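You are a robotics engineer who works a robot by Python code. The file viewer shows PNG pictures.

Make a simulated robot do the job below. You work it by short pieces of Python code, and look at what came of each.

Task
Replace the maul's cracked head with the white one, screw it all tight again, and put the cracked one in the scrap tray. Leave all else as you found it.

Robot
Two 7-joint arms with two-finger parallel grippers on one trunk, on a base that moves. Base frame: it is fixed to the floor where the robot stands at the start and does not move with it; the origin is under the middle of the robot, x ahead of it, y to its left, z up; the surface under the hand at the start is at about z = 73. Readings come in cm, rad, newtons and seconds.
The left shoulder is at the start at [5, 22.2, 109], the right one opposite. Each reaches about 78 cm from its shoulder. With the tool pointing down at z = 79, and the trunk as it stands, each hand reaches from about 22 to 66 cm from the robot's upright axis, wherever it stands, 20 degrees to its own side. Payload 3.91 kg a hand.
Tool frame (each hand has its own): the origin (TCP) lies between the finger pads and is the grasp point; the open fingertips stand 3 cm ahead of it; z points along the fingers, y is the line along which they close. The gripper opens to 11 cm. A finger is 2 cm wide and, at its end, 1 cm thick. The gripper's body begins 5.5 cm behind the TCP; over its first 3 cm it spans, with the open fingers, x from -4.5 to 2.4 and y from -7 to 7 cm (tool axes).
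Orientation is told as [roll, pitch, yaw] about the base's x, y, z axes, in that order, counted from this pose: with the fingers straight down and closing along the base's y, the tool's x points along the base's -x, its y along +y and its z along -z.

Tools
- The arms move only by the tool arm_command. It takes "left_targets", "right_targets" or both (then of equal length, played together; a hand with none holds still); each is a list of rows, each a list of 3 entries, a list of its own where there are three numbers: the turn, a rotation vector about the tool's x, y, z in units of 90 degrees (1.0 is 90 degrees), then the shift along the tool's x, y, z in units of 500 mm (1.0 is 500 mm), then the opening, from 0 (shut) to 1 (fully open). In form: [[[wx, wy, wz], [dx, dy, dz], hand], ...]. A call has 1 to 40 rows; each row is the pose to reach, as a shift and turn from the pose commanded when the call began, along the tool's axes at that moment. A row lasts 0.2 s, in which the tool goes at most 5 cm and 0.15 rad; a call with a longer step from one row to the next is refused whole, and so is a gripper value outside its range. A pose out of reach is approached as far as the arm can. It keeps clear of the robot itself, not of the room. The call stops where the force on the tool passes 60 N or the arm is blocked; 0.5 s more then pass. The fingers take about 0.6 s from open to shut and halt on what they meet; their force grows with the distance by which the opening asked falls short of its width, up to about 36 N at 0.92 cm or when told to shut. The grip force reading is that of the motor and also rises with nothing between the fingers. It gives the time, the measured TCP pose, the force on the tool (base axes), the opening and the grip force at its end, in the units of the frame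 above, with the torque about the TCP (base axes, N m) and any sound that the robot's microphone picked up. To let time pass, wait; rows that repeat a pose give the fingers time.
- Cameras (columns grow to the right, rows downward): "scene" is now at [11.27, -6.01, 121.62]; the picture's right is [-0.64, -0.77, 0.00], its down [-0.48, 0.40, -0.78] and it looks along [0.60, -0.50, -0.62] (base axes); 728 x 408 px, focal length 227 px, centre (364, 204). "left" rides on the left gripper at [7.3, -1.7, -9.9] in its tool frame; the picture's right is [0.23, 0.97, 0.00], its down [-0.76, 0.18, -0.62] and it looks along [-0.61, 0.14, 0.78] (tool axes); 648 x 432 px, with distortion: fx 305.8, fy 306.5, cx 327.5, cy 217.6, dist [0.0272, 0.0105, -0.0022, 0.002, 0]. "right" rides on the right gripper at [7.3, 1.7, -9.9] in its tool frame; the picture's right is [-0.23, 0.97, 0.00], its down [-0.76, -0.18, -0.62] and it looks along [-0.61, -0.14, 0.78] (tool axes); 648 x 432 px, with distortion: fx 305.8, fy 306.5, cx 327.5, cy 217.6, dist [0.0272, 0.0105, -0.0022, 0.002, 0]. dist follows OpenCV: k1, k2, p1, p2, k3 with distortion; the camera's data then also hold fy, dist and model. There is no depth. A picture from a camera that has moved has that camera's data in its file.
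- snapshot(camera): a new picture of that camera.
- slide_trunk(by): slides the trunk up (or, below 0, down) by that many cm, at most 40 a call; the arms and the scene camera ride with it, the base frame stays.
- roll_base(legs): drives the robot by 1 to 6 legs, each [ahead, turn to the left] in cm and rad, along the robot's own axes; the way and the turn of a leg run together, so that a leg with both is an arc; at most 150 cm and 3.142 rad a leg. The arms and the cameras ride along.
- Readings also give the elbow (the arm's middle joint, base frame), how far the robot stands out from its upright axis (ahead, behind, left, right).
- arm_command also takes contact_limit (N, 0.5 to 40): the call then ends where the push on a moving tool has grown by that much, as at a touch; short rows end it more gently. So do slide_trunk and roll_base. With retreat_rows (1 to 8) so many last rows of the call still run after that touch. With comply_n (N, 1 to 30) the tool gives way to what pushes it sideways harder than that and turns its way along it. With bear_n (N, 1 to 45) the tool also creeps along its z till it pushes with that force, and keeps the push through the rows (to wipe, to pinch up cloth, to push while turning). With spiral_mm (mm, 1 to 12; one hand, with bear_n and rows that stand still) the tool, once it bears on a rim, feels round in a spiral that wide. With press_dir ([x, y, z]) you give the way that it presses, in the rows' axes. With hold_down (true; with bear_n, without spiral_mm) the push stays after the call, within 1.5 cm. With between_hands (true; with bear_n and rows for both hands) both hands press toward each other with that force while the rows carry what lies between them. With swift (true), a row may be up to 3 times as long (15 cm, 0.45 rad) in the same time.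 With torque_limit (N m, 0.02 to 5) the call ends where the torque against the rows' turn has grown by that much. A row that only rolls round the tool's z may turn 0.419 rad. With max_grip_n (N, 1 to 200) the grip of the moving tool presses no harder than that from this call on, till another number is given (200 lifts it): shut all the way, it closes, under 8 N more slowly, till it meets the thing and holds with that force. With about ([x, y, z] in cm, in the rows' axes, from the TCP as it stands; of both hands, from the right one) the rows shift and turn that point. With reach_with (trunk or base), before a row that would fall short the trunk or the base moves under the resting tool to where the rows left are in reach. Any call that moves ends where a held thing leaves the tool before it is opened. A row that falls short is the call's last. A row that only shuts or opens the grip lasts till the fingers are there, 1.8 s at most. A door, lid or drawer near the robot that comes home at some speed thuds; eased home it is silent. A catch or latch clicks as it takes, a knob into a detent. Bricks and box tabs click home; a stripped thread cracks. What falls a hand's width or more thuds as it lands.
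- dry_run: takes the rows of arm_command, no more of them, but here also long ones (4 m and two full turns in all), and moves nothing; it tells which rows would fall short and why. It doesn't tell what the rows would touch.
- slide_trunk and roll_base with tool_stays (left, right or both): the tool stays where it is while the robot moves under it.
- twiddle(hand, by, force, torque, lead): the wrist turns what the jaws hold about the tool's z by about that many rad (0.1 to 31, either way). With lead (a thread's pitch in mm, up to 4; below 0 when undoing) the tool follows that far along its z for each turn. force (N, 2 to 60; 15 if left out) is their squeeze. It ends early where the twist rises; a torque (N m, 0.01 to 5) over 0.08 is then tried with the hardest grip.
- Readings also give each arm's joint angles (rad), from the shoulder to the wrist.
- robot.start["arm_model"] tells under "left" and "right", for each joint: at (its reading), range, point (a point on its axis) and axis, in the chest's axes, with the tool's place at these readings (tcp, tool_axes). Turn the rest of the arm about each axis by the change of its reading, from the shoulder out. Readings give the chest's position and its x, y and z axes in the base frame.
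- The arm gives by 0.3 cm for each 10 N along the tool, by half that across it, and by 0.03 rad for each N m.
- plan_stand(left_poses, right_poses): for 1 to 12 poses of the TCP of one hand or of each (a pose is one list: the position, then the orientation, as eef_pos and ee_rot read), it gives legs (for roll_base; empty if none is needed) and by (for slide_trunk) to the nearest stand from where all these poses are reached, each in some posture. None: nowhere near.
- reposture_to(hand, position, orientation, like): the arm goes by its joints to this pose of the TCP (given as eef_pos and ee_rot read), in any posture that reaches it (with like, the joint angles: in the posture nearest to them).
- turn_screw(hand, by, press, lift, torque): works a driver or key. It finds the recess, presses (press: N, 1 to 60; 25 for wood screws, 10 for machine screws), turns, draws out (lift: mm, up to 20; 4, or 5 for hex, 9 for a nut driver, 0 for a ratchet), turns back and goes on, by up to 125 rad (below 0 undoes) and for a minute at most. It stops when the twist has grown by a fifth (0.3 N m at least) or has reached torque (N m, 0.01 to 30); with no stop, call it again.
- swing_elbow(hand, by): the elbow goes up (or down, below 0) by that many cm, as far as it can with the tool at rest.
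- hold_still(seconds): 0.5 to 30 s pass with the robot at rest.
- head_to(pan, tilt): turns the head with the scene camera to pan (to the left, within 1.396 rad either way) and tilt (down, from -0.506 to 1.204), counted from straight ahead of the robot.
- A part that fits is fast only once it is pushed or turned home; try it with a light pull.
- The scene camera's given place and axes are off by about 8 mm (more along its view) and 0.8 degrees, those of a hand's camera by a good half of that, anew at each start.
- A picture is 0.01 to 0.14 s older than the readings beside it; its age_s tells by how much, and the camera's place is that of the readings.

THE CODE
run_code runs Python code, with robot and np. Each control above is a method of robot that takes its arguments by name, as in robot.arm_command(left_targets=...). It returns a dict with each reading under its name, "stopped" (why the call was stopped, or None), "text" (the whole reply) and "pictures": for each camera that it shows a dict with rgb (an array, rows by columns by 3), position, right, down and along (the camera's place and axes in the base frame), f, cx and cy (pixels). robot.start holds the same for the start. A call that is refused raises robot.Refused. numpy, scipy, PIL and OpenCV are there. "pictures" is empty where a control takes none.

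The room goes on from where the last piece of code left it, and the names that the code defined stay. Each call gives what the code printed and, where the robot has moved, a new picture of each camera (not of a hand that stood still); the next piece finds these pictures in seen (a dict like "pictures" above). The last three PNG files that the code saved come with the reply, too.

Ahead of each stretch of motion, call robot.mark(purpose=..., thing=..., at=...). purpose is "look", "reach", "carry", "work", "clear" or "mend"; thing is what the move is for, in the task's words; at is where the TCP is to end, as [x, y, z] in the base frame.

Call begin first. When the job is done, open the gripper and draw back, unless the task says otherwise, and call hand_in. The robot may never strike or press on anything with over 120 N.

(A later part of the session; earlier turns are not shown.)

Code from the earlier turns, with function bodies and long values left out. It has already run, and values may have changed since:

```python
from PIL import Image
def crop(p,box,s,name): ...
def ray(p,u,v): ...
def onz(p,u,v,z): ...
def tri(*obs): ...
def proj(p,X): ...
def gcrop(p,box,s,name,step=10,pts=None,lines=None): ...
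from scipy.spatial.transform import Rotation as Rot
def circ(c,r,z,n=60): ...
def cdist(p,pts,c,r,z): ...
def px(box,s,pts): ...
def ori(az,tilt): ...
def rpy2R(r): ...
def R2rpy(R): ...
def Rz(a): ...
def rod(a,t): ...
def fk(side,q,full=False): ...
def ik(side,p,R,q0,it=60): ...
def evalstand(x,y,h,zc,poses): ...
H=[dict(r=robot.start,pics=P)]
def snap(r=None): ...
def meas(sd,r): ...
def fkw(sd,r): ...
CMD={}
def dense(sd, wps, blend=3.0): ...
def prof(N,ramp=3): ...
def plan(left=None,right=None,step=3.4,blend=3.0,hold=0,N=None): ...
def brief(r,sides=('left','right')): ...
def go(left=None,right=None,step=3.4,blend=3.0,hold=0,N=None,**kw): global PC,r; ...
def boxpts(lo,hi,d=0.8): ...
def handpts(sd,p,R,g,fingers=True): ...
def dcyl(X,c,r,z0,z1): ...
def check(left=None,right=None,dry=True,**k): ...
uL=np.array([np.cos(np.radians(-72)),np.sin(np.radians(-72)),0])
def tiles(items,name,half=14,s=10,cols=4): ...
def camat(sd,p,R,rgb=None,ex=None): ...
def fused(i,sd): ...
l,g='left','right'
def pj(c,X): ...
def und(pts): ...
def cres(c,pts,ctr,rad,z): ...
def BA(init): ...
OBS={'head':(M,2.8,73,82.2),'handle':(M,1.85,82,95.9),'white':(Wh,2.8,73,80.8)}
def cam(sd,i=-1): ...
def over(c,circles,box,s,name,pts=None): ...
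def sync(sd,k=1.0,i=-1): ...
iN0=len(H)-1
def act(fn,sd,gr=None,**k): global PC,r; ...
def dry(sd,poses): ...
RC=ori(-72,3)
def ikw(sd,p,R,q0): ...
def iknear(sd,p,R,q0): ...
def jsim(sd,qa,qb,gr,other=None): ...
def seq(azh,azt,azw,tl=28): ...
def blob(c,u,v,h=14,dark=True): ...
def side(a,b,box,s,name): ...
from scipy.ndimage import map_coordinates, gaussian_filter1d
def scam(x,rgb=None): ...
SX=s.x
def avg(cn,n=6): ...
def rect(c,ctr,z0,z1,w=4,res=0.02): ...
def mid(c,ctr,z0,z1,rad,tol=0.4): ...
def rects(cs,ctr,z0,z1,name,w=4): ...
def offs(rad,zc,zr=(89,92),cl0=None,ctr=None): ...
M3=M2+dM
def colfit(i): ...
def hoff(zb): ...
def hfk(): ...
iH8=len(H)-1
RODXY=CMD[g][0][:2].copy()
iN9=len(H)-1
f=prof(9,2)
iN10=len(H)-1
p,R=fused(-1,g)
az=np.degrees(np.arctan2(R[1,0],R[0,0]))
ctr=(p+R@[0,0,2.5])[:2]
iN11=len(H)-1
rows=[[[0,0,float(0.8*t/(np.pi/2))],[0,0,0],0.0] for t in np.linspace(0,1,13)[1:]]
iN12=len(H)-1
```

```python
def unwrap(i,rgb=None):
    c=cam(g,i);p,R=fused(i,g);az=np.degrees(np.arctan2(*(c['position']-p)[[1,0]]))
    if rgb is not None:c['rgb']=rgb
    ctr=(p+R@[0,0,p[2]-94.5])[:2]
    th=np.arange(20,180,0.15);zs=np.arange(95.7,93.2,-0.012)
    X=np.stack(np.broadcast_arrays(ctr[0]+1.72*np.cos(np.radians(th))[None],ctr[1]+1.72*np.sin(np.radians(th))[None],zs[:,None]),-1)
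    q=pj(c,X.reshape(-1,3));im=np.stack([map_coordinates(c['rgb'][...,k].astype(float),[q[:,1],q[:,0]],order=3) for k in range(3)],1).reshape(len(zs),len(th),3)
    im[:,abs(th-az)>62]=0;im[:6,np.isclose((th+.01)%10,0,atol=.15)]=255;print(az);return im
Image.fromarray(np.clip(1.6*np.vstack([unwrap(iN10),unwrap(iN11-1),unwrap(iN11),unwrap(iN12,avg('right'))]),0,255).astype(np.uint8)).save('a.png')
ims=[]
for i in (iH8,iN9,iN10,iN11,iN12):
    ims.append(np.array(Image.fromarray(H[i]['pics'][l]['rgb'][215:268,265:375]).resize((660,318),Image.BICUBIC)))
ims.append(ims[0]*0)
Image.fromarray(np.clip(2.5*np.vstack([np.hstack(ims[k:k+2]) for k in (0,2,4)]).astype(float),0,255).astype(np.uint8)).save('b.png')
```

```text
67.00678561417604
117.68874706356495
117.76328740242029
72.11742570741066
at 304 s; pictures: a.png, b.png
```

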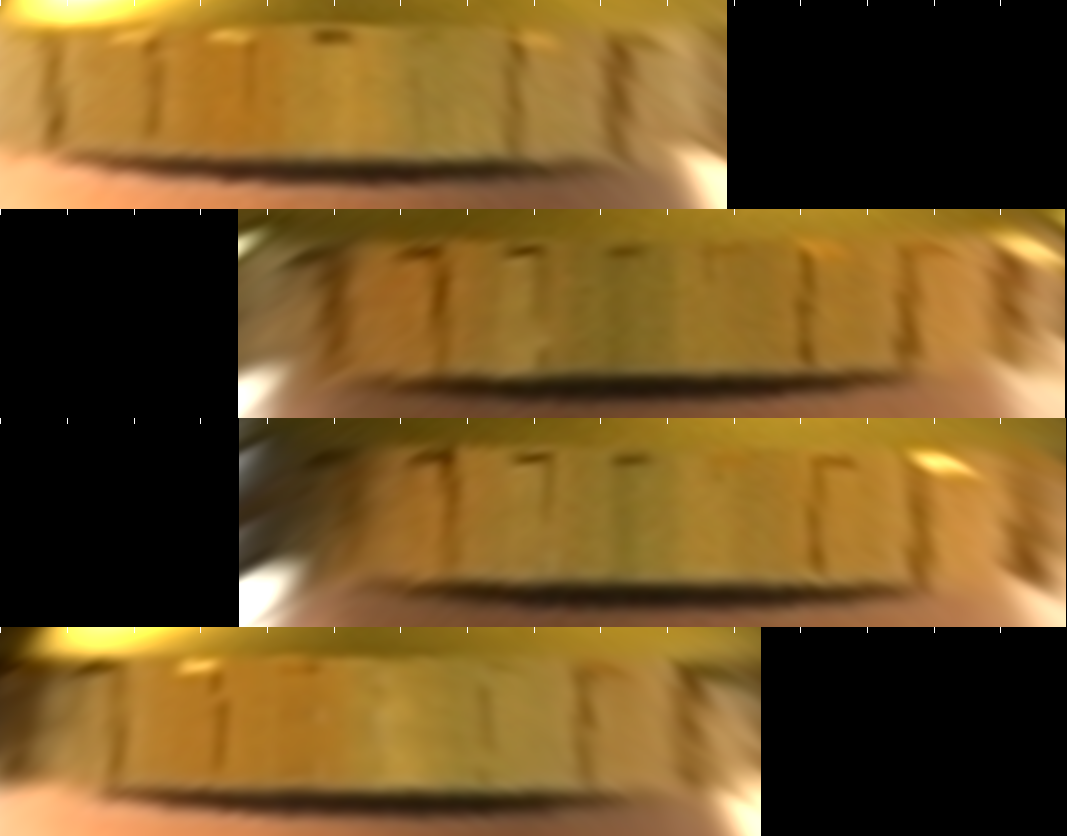

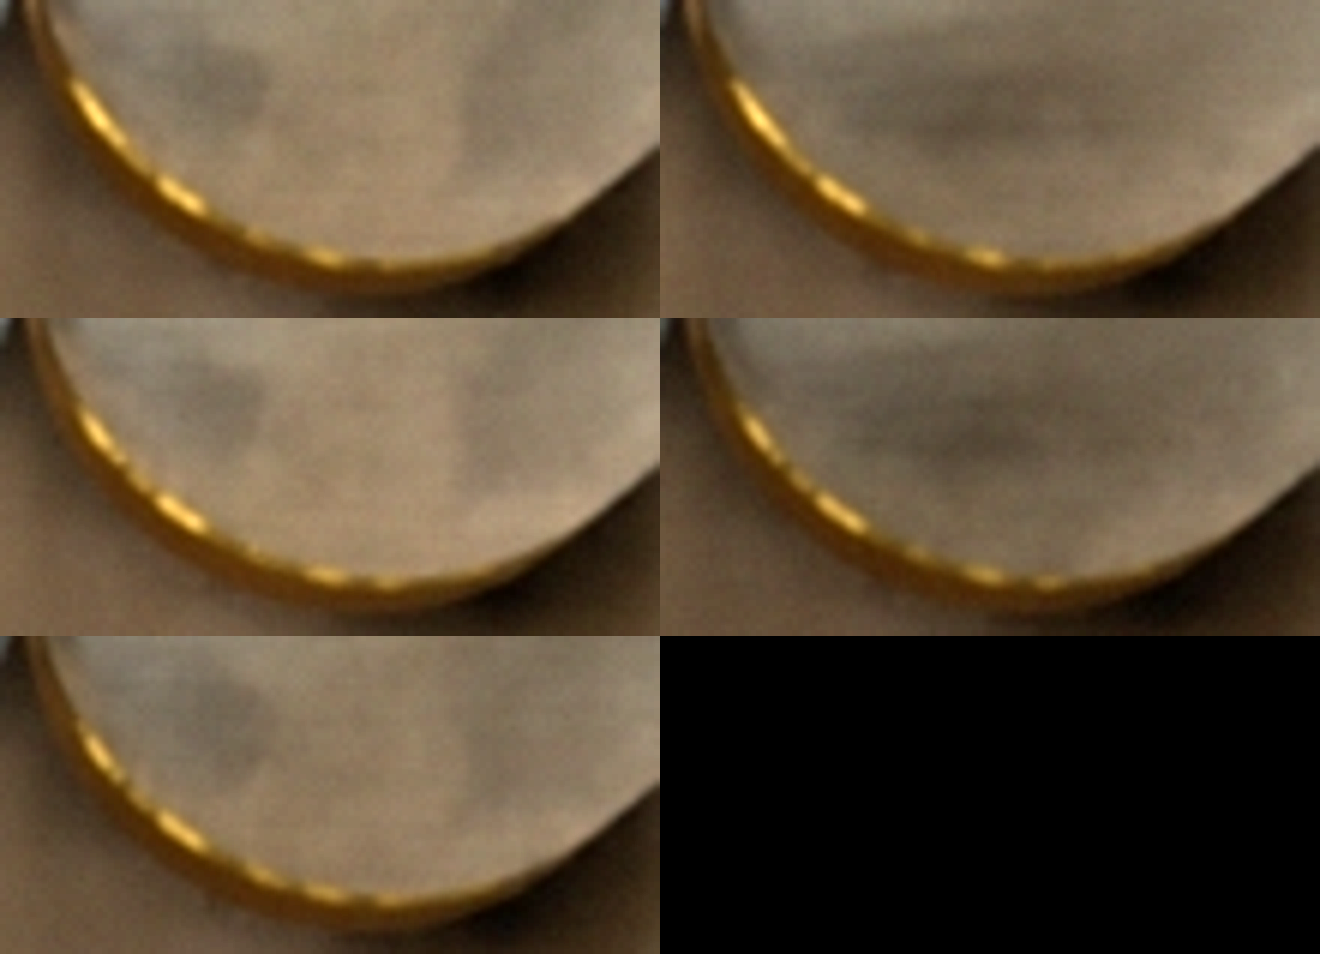

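```python
OBS.pop('nut');OBS['handle']=(M3,1.85,82,96)
endL=np.r_[M3,91.0]-12*uL;endR=np.array([42,-42,106.])
robot.mark(purpose='clear',thing="maul",at=endR.tolist())
go(right=[(None,None,0.52)],N=1)
sync(l);pl=CMD[l][0].copy();pr=CMD[g][0].copy()
go([(None,None,0.72)],[(pr+[0,0,2.5],None,0.6)],N=3)
lw=[(pl-5*uL+[0,0,4],ori(-72,26),0.8),(endL,RC,0.9)];rw=[(pr+[0,0,7],None,0.7),(endR,None,0.9)]
check(lw,rw,blend=2,step=2.8)
```

```text
t 304.9 stopped: None trunk [-33.7, 14.5]
left pos [ 50.   -30.9   75.85] cmd [ 50.11 -30.95  75.82] fk [ 50.08 -30.85  75.83] dR [ 0.004  0.001 -0.003] 
   F [-0.4, 0.6, -0.2] T [-0.03, 0.02, -0.07] w 5.49 grip 36.1 q [0.651, -0.105, -1.058, 1.15, -2.532, 0.545, -0.117] elbow [33.68, 11.38, 86.75]
right pos [ 50.4  -32.24  96.79] cmd [ 50.46 -32.21  96.79] fk [ 50.5  -32.17  96.72] dR [-0.    -0.003 -0.009] 
   F [0.4, -0.3, -0.3] T [-0.03, 0.02, 0.01] w 5.73 grip 0.1 q [1.538, 0.728, -1.319, 1.548, 1.541, -1.799, 2.26] elbow [26.08, -46.68, 109.26]
  >> right joints allow a turn about the tool's z of: [0.698, -5.236]
t 306.0 stopped: None trunk [-33.7, 14.5]
left pos [ 49.99 -30.92  75.85] cmd [ 50.06 -30.93  75.82] fk [ 50.05 -30.89  75.86] dR [-0.003 -0.    -0.001] 
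   F [-0.7, 0.3, 0.2] T [0.01, 0.0, 0.03] w 7.92 grip 0.0 q [0.649, -0.106, -1.059, 1.143, -2.529, 0.538, -0.12] elbow [33.32, 11.07, 86.88]
right pos [ 50.41 -32.05  99.22] cmd [ 50.46 -32.21  99.29] fk [ 50.45 -32.07  99.29] dR [-0.001  0.    -0.011] 
   F [-0.4, 0.4, 0.3] T [-0.02, 0.02, 0.0] w 6.58 grip 0.0 q [1.6, 0.719, -1.333, 1.531, 1.585, -1.826, 2.264] elbow [26.23, -46.02, 110.53]
  >> left joints allow a turn about the tool's z of: [4.014, -0.698]
  >> right joints allow a turn about the tool's z of: [0.698, -5.236]
9 rows {'hands': (8.52, 0), 'left-bench': (0.83, 0), 'left-head': (1.14, 0), 'left-rod': (3.44, 0), 'left-old': (30.03, 0), 'left-handle': (2.59, 0), 'left-sheet': (5.09, 0), 'right-bench': (23.93, 0), 'right-head': (14.94, 0), 'right-rod': (3.62, 0), 'right-old': (30.5, 8), 'right-handle': (1.87, 0), 'right-sheet': (15.36, 0)}
every row is in reach
at 306 s; pictures: scene, right, left
```

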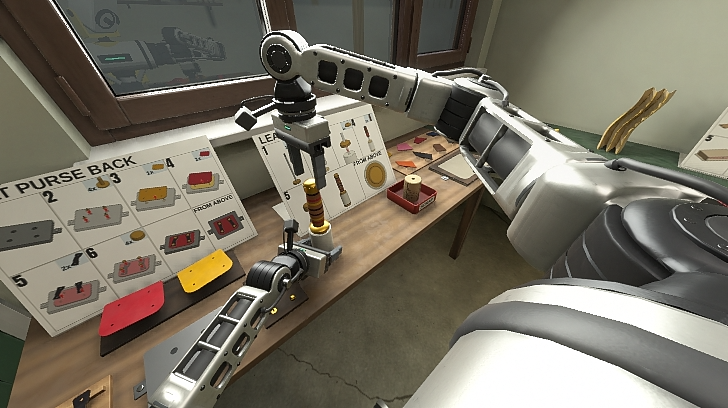

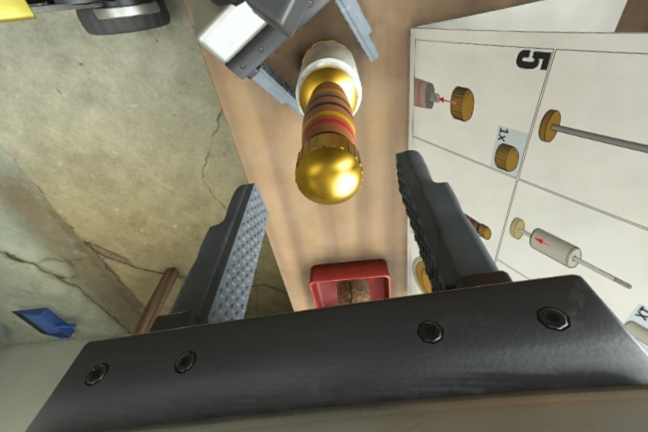

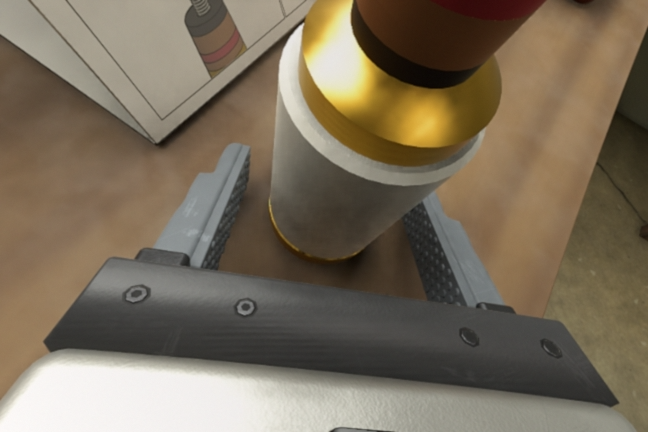

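```python
endL=np.r_[M3,92.0]-14*uL
lw=[(pl-5*uL+[0,0,4],ori(-72,26),0.8),(endL,RC,1.0)];rw=[(pr+[0,0,7],None,0.7),(endR,None,1.0)]
go(lw,rw,blend=2,step=2.8)
cl=dict(cam(l),rgb=avg('left'))
rects([cl],M3,72,98,'a.png')
gcrop(cl,(315,40,395,120),12,'b.png')
A=Image.fromarray(H[1]['pics']['scene']['rgb']).crop((80,90,540,400));B=Image.fromarray(PC['scene']['rgb']).crop((80,90,540,400))
im=Image.new('RGB',(920,310));im.paste(A,(0,0));im.paste(B,(460,0));im.resize((1564,527),Image.LANCZOS).save('c.png')
```

```text
t 308.4 stopped: None trunk [-33.7, 14.5]
left pos [ 46.24 -18.71  92.06] cmd [ 46.2  -18.79  92.  ] fk [ 46.32 -18.81  92.07] dR [-0.    -0.     0.004] 
   F [0.1, -0.8, -0.3] T [-0.02, -0.05, 0.01] w 10.99 grip 0.0 q [0.405, 0.307, -0.864, 1.979, -2.55, 0.45, -0.04] elbow [30.03, 24.54, 83.53]
right pos [ 41.87 -41.96 105.96] cmd [ 42. -42. 106.] fk [ 41.91 -42.03 105.9 ] dR [ 0.001 -0.003 -0.011] 
   F [0.0, 0.9, 0.3] T [-0.02, 0.03, 0.01] w 10.79 grip 0.0 q [1.895, 1.072, -1.484, 1.67, 1.772, -1.918, 2.087] elbow [16.71, -51.37, 114.77]
  >> left joints allow a turn about the tool's z of: [3.316, -1.396]
  >> right joints allow a turn about the tool's z of: [0.873, -5.061]
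at 308 s; pictures: scene, right, left, a.png, b.png, c.png
```

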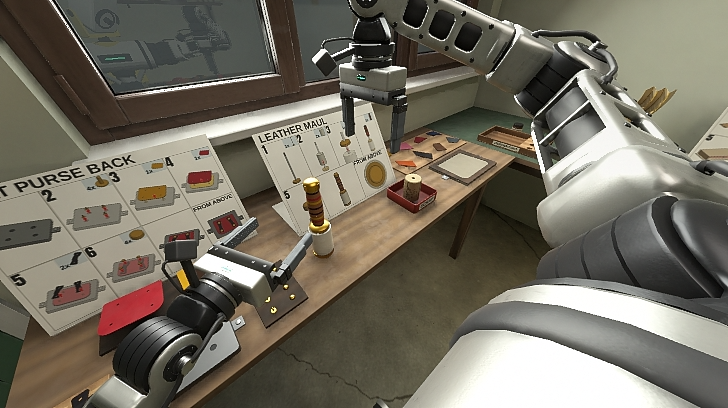

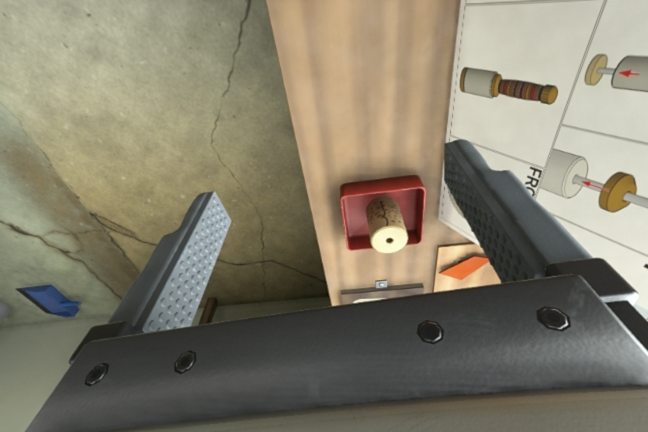

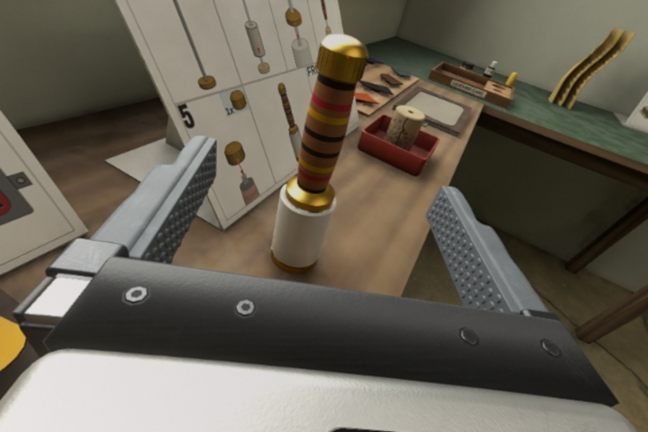

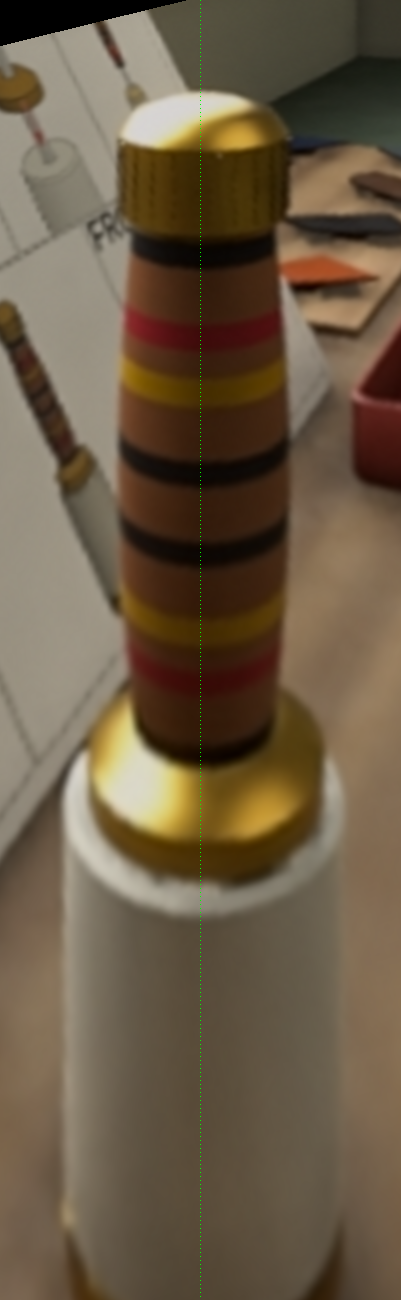

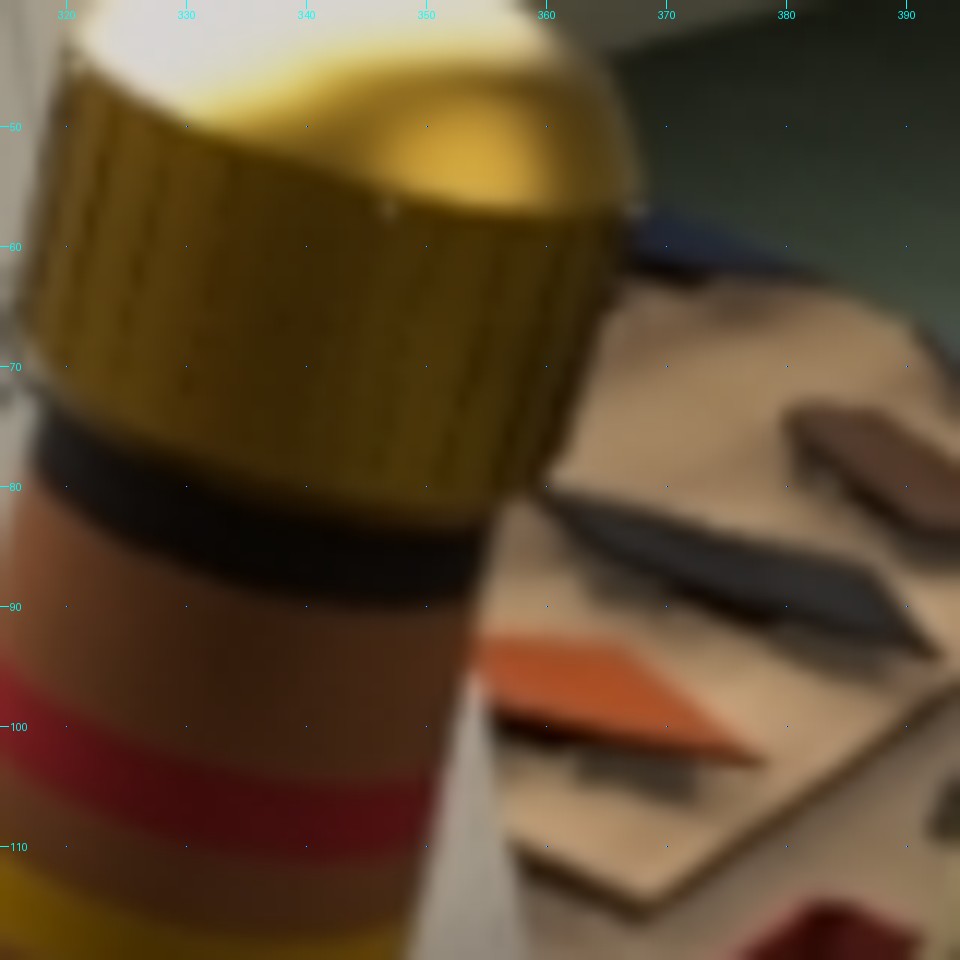

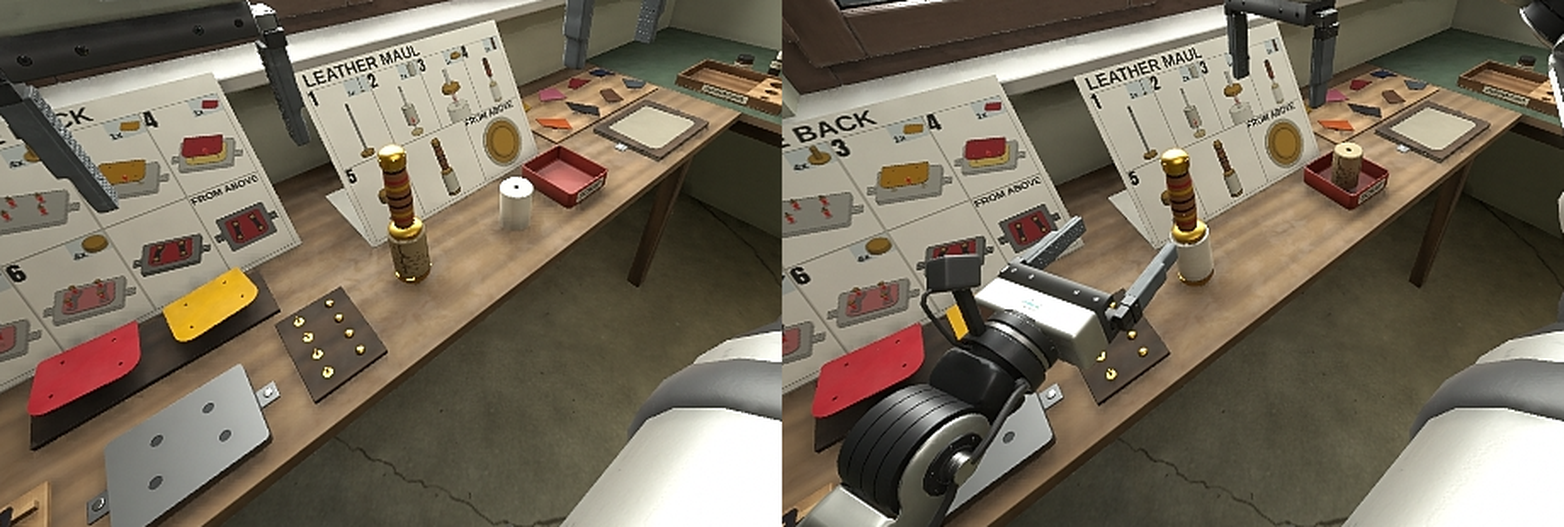

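Request:
hand_in()

```text
Handed in.
```

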